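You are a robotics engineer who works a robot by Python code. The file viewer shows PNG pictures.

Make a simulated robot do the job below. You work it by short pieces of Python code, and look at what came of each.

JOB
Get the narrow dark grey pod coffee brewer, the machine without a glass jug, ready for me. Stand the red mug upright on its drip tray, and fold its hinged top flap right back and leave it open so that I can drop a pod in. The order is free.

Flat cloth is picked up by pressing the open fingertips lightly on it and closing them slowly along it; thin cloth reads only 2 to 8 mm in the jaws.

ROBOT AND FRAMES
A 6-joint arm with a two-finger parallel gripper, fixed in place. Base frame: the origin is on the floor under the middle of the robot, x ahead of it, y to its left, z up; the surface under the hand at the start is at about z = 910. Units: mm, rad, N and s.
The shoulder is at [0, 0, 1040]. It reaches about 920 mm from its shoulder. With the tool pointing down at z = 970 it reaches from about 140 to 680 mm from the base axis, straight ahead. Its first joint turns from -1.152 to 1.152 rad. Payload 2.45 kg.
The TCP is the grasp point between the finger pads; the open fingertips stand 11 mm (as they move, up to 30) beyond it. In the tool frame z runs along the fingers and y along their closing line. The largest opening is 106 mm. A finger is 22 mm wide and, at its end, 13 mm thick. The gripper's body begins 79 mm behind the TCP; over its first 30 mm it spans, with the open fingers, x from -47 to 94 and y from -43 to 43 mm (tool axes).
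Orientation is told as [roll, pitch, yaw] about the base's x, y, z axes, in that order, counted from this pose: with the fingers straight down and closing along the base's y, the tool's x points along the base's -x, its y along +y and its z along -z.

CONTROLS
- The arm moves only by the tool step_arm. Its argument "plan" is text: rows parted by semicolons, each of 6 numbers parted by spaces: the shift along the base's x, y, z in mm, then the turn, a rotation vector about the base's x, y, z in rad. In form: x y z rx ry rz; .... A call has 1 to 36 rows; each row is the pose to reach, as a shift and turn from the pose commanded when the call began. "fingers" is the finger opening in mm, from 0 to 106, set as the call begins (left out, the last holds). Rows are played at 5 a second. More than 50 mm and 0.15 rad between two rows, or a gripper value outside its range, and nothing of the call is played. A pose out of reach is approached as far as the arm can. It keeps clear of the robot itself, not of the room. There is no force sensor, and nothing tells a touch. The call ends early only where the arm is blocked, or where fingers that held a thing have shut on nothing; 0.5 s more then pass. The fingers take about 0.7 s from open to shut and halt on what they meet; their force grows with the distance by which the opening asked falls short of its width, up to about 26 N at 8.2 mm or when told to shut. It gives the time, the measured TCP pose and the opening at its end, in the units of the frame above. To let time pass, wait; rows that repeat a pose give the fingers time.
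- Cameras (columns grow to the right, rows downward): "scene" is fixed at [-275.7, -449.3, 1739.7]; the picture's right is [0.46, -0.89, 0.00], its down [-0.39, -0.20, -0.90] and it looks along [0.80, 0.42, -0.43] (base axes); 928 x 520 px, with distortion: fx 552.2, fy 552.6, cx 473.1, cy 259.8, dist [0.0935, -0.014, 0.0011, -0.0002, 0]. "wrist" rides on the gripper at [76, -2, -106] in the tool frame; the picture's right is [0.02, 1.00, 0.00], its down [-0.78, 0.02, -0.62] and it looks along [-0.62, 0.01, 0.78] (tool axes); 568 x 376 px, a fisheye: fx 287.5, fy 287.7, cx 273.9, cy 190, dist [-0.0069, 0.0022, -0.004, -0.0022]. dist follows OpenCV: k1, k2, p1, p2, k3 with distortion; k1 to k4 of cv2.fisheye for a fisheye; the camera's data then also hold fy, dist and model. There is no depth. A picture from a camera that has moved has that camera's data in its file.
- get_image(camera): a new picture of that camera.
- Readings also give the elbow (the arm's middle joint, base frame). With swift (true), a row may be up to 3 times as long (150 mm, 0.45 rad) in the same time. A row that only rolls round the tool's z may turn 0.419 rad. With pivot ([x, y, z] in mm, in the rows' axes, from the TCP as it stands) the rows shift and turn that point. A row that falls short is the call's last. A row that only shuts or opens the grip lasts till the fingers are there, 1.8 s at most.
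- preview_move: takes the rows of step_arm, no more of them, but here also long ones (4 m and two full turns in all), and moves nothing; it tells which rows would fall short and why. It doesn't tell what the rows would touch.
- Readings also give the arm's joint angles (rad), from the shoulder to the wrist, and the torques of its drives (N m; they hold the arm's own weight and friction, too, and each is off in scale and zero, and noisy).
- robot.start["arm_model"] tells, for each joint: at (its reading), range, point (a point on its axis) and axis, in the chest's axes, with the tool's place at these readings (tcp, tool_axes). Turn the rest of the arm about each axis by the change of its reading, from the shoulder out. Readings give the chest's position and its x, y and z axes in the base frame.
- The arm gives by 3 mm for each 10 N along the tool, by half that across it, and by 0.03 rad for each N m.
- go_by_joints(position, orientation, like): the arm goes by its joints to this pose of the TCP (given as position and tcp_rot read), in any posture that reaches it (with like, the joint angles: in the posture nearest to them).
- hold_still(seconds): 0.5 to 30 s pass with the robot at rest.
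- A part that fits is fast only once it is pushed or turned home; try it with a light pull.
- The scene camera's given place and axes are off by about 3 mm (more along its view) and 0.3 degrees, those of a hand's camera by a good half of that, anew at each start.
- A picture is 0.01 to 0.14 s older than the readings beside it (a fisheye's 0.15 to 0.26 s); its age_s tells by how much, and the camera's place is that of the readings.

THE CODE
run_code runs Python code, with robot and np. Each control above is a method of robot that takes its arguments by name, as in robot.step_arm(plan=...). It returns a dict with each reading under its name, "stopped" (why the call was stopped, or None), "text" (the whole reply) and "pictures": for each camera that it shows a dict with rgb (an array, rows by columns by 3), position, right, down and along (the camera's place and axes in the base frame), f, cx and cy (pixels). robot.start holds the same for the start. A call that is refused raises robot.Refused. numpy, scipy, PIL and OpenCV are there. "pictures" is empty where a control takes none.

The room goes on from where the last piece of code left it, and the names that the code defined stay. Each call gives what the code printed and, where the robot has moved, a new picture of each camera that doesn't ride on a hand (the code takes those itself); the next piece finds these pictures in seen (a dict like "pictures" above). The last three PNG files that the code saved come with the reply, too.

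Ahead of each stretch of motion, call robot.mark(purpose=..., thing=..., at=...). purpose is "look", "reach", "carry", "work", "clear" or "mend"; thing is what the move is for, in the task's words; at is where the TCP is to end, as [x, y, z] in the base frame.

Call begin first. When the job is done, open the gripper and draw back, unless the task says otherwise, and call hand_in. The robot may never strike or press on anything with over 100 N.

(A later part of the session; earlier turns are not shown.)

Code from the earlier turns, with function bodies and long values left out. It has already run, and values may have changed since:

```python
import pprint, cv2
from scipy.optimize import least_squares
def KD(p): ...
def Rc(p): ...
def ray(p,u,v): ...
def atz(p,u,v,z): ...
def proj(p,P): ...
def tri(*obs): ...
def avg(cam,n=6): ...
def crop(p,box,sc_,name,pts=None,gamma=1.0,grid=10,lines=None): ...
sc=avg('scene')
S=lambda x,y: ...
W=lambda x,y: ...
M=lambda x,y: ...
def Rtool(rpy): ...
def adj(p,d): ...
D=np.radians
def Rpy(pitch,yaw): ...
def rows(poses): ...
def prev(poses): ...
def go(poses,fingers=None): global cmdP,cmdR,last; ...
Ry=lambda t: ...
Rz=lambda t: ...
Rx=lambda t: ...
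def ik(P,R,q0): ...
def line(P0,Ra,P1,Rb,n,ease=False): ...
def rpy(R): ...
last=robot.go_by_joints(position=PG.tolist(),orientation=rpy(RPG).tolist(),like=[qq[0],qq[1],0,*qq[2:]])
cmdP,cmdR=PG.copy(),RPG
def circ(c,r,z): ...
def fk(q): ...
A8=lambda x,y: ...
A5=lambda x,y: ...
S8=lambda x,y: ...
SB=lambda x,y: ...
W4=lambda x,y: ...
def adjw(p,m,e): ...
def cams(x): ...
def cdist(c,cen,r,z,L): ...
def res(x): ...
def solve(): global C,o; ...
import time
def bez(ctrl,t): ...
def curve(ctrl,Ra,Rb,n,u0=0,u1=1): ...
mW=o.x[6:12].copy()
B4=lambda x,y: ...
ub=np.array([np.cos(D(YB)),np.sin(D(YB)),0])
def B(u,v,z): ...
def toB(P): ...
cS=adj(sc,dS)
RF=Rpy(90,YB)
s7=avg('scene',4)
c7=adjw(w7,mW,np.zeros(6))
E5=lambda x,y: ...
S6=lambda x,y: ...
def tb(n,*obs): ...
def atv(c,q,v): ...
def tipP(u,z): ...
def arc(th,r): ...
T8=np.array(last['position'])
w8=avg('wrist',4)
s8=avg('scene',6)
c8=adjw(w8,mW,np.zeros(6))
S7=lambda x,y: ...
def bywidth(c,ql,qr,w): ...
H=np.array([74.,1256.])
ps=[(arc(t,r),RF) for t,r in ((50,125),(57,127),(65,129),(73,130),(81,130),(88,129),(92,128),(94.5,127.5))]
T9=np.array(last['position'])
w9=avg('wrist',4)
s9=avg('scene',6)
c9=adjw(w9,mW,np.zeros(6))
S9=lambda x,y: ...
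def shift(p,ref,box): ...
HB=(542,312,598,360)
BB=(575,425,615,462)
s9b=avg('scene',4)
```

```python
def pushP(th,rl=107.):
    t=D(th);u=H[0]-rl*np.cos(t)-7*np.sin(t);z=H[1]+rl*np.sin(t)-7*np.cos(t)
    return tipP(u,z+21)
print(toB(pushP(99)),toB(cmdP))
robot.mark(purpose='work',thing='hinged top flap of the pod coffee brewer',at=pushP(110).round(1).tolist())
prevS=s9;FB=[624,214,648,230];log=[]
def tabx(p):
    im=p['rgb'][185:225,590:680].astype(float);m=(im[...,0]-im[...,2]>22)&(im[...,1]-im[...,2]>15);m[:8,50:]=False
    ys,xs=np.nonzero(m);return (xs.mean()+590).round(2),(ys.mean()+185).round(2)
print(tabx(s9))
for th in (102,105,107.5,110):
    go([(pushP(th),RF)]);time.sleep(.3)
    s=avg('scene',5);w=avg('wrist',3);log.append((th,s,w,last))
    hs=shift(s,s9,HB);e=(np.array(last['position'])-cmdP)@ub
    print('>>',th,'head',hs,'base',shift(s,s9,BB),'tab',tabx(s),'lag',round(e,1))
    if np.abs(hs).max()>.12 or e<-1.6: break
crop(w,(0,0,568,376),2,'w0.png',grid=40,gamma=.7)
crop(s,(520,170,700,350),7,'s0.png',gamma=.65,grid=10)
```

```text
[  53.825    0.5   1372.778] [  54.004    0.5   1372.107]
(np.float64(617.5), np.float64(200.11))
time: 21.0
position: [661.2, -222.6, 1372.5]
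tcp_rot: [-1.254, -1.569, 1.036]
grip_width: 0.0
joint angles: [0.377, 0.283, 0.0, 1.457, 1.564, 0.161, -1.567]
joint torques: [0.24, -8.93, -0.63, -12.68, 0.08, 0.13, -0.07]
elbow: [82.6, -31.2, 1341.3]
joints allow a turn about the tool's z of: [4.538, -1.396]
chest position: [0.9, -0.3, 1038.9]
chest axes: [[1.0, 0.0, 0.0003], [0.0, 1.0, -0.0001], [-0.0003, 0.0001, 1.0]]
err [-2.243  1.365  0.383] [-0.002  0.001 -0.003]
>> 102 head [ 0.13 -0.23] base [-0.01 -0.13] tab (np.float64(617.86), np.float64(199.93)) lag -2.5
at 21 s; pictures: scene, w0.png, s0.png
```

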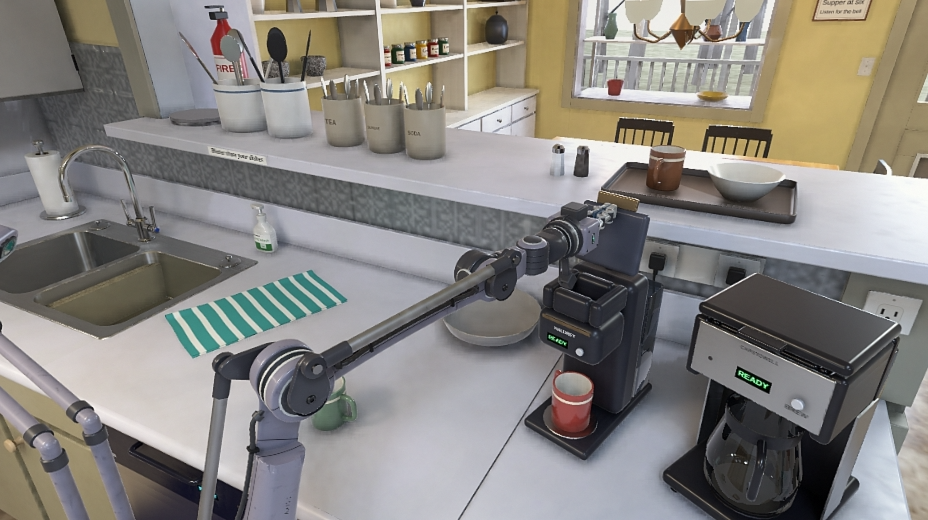

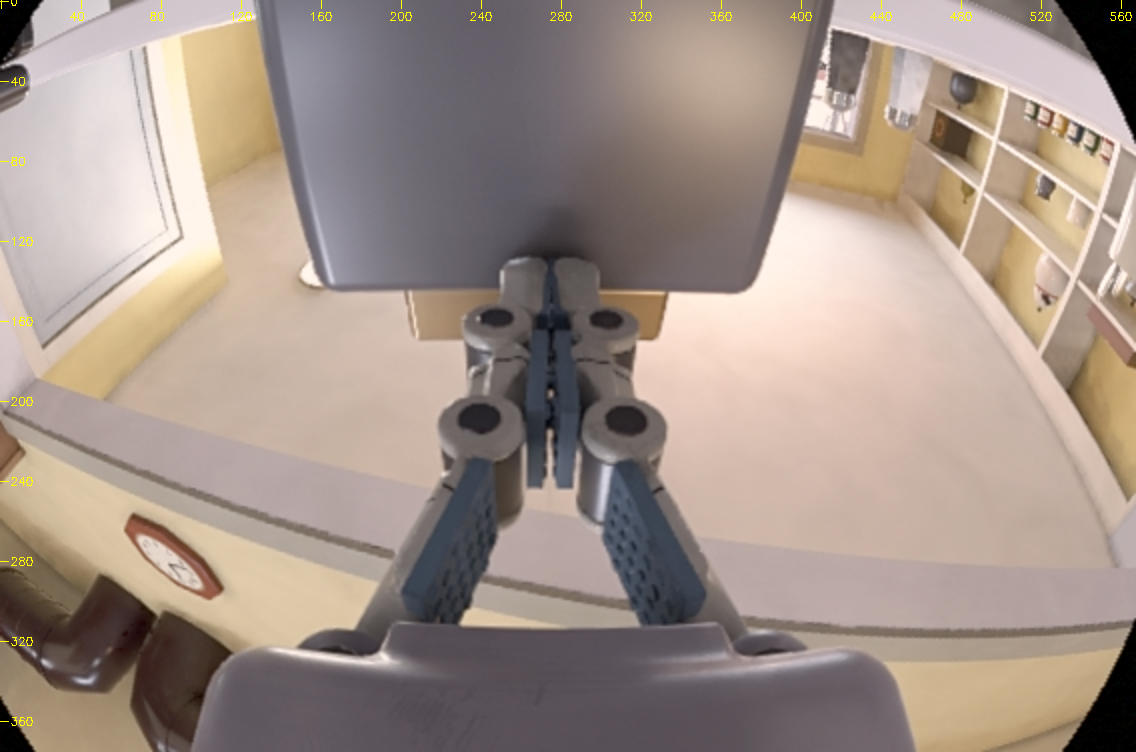

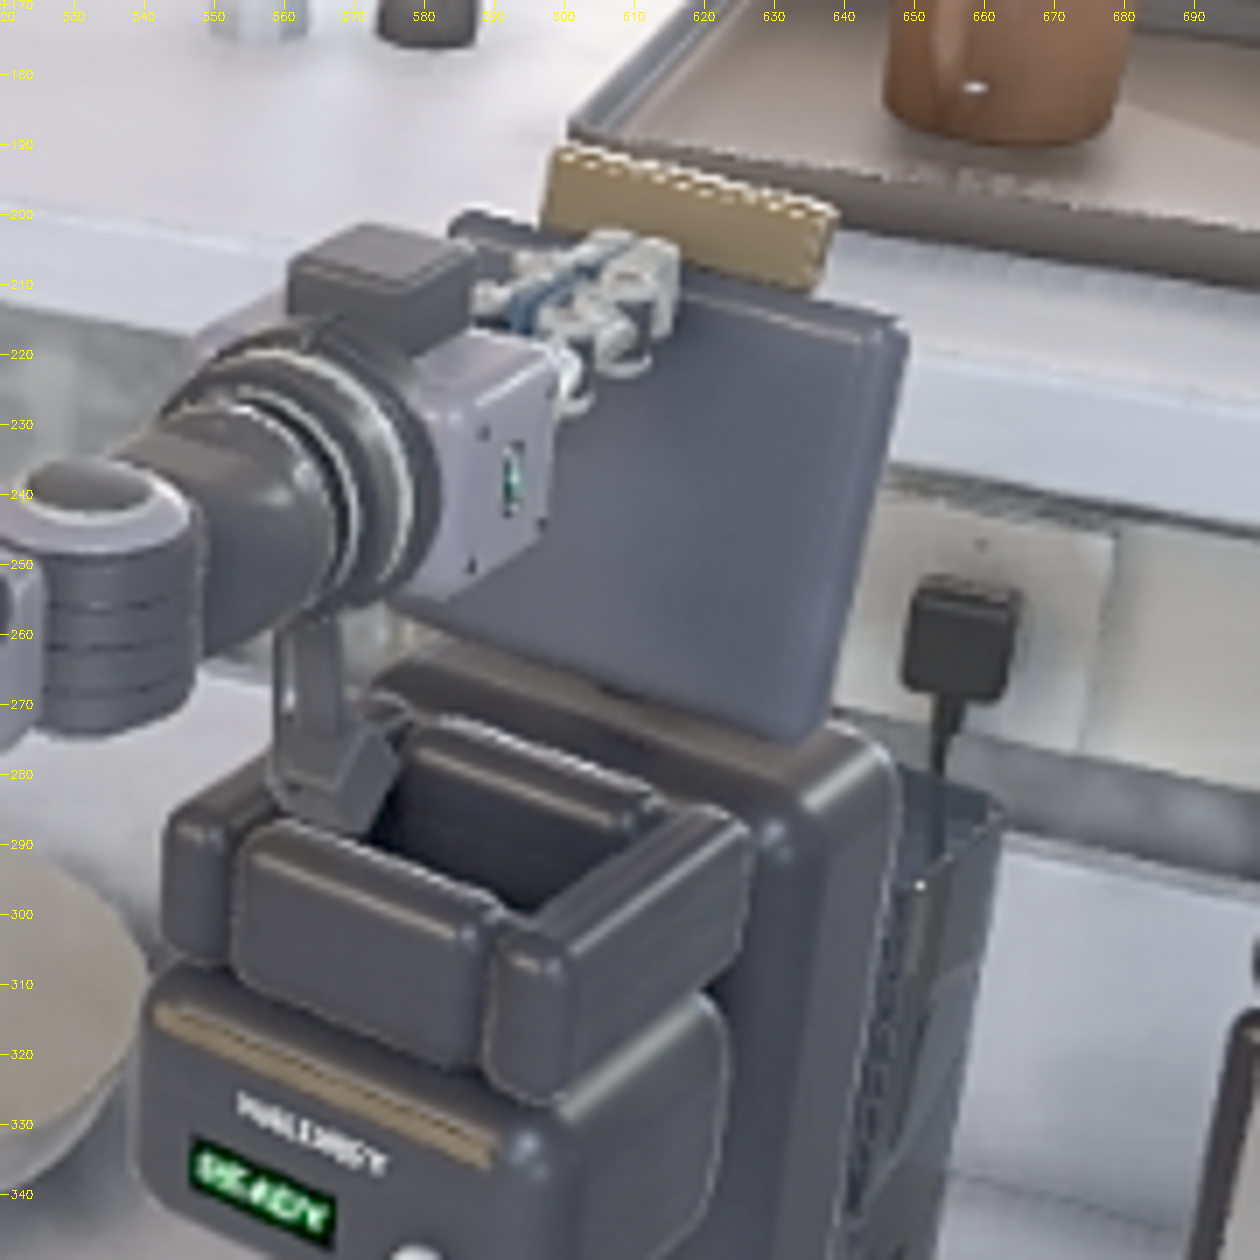

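```python
END=B(-135,0.5,1378)
ps=line(cmdP,RF,END,RF,8,ease=True);prev(ps)
robot.mark(purpose='clear',thing='hinged top flap of the pod coffee brewer',at=END.round(1).tolist())
go(ps,fingers=106);time.sleep(.5)
sa=avg('scene',5)
robot.hold_still(seconds=2)
sb=avg('scene',5);wb=avg('wrist',3)
print('tab',tabx(s9),tabx(sa),tabx(sb),'head',shift(sb,sc,HB),'mug',shift(sb,s7,(548,370,598,438)))
print('mug rim centre',(atz(cS,551.3,382,1029)+atz(cS,593.3,386,1029))/2)
crop(sb,(490,175,710,475),4,'s0.png',gamma=.75,grid=20)
crop(wb,(0,0,568,376),2,'w0.png',grid=40,gamma=.7)
```

```text
every row is in reach
time: 23.0
position: [473.9, -182.8, 1379.4]
tcp_rot: [-0.491, -1.568, 0.271]
grip_width: 106.0
joint angles: [0.485, -0.318, 0.0, 1.421, 1.557, 0.267, -1.559]
joint torques: [1.38, -4.47, 0.16, -12.36, 0.32, 0.25, -0.18]
elbow: [-86.6, 45.6, 1338.3]
joints allow a turn about the tool's z of: [4.538, -1.396]
chest position: [1.1, -0.4, 1038.9]
chest axes: [[1.0, 0.0, 0.0], [0.0, 1.0, 0.0], [0.0, 0.0, 1.0]]
err [ 0.395 -0.248  1.4  ] [-0.001  0.003 -0.005]
tab (np.float64(617.5), np.float64(200.11)) (np.float64(617.49), np.float64(200.43)) (np.float64(617.53), np.float64(200.42)) head [-0.05 -0.02] mug [ 0.   -0.01]
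mug rim centre [ 598.182 -213.863 1029.   ]
at 25 s; pictures: scene, s0.png, w0.png
```

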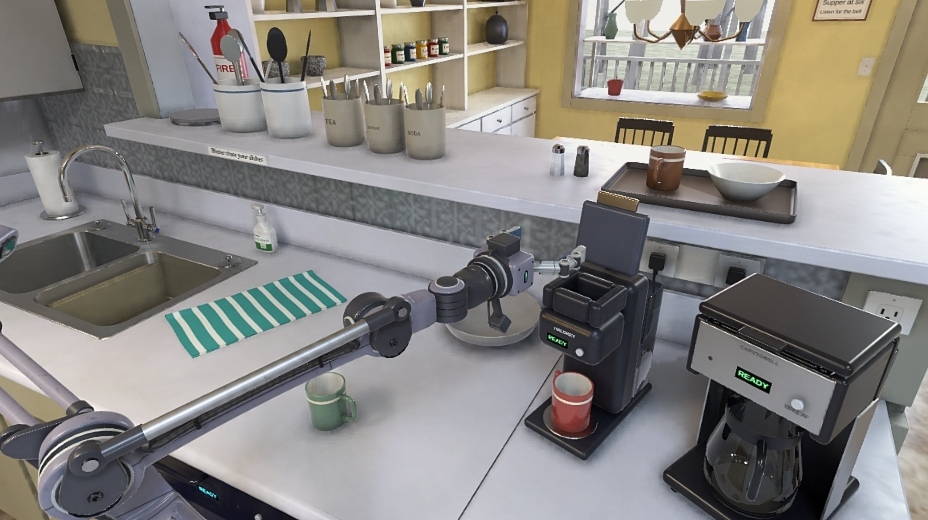

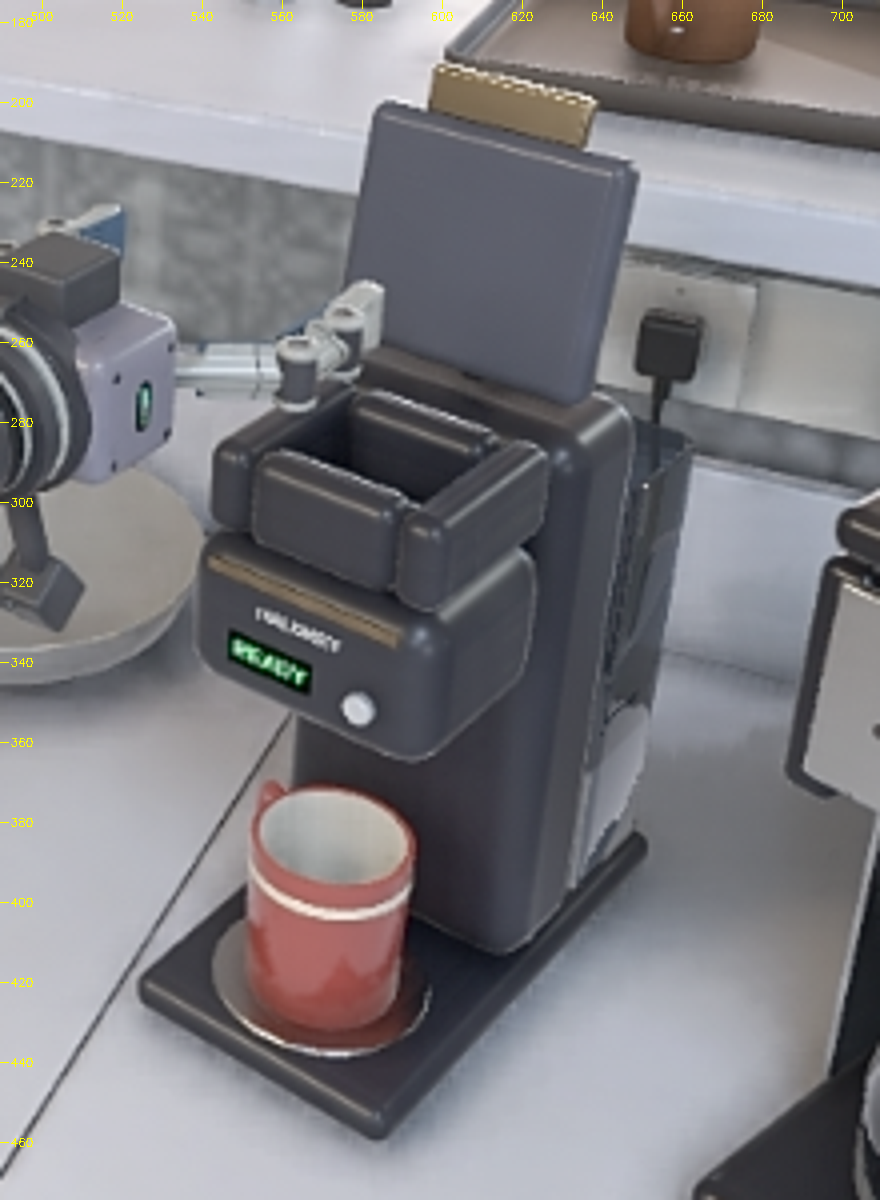

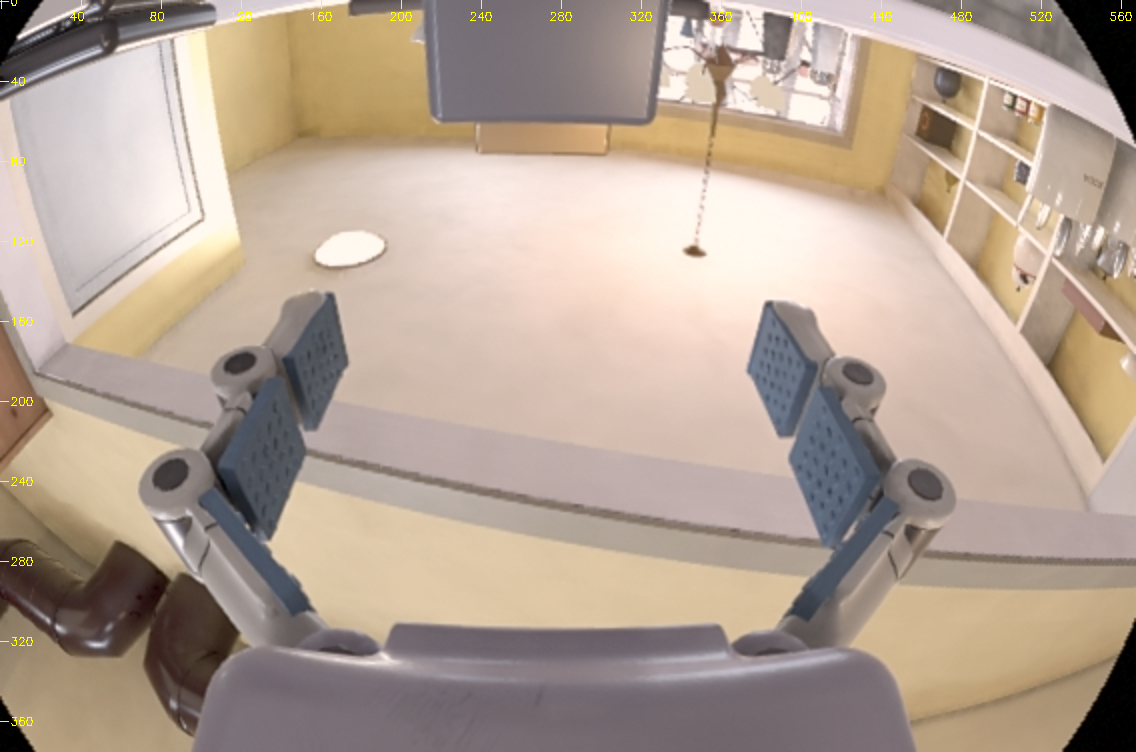

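Request:
hand_in()

```text
Handed in.
```

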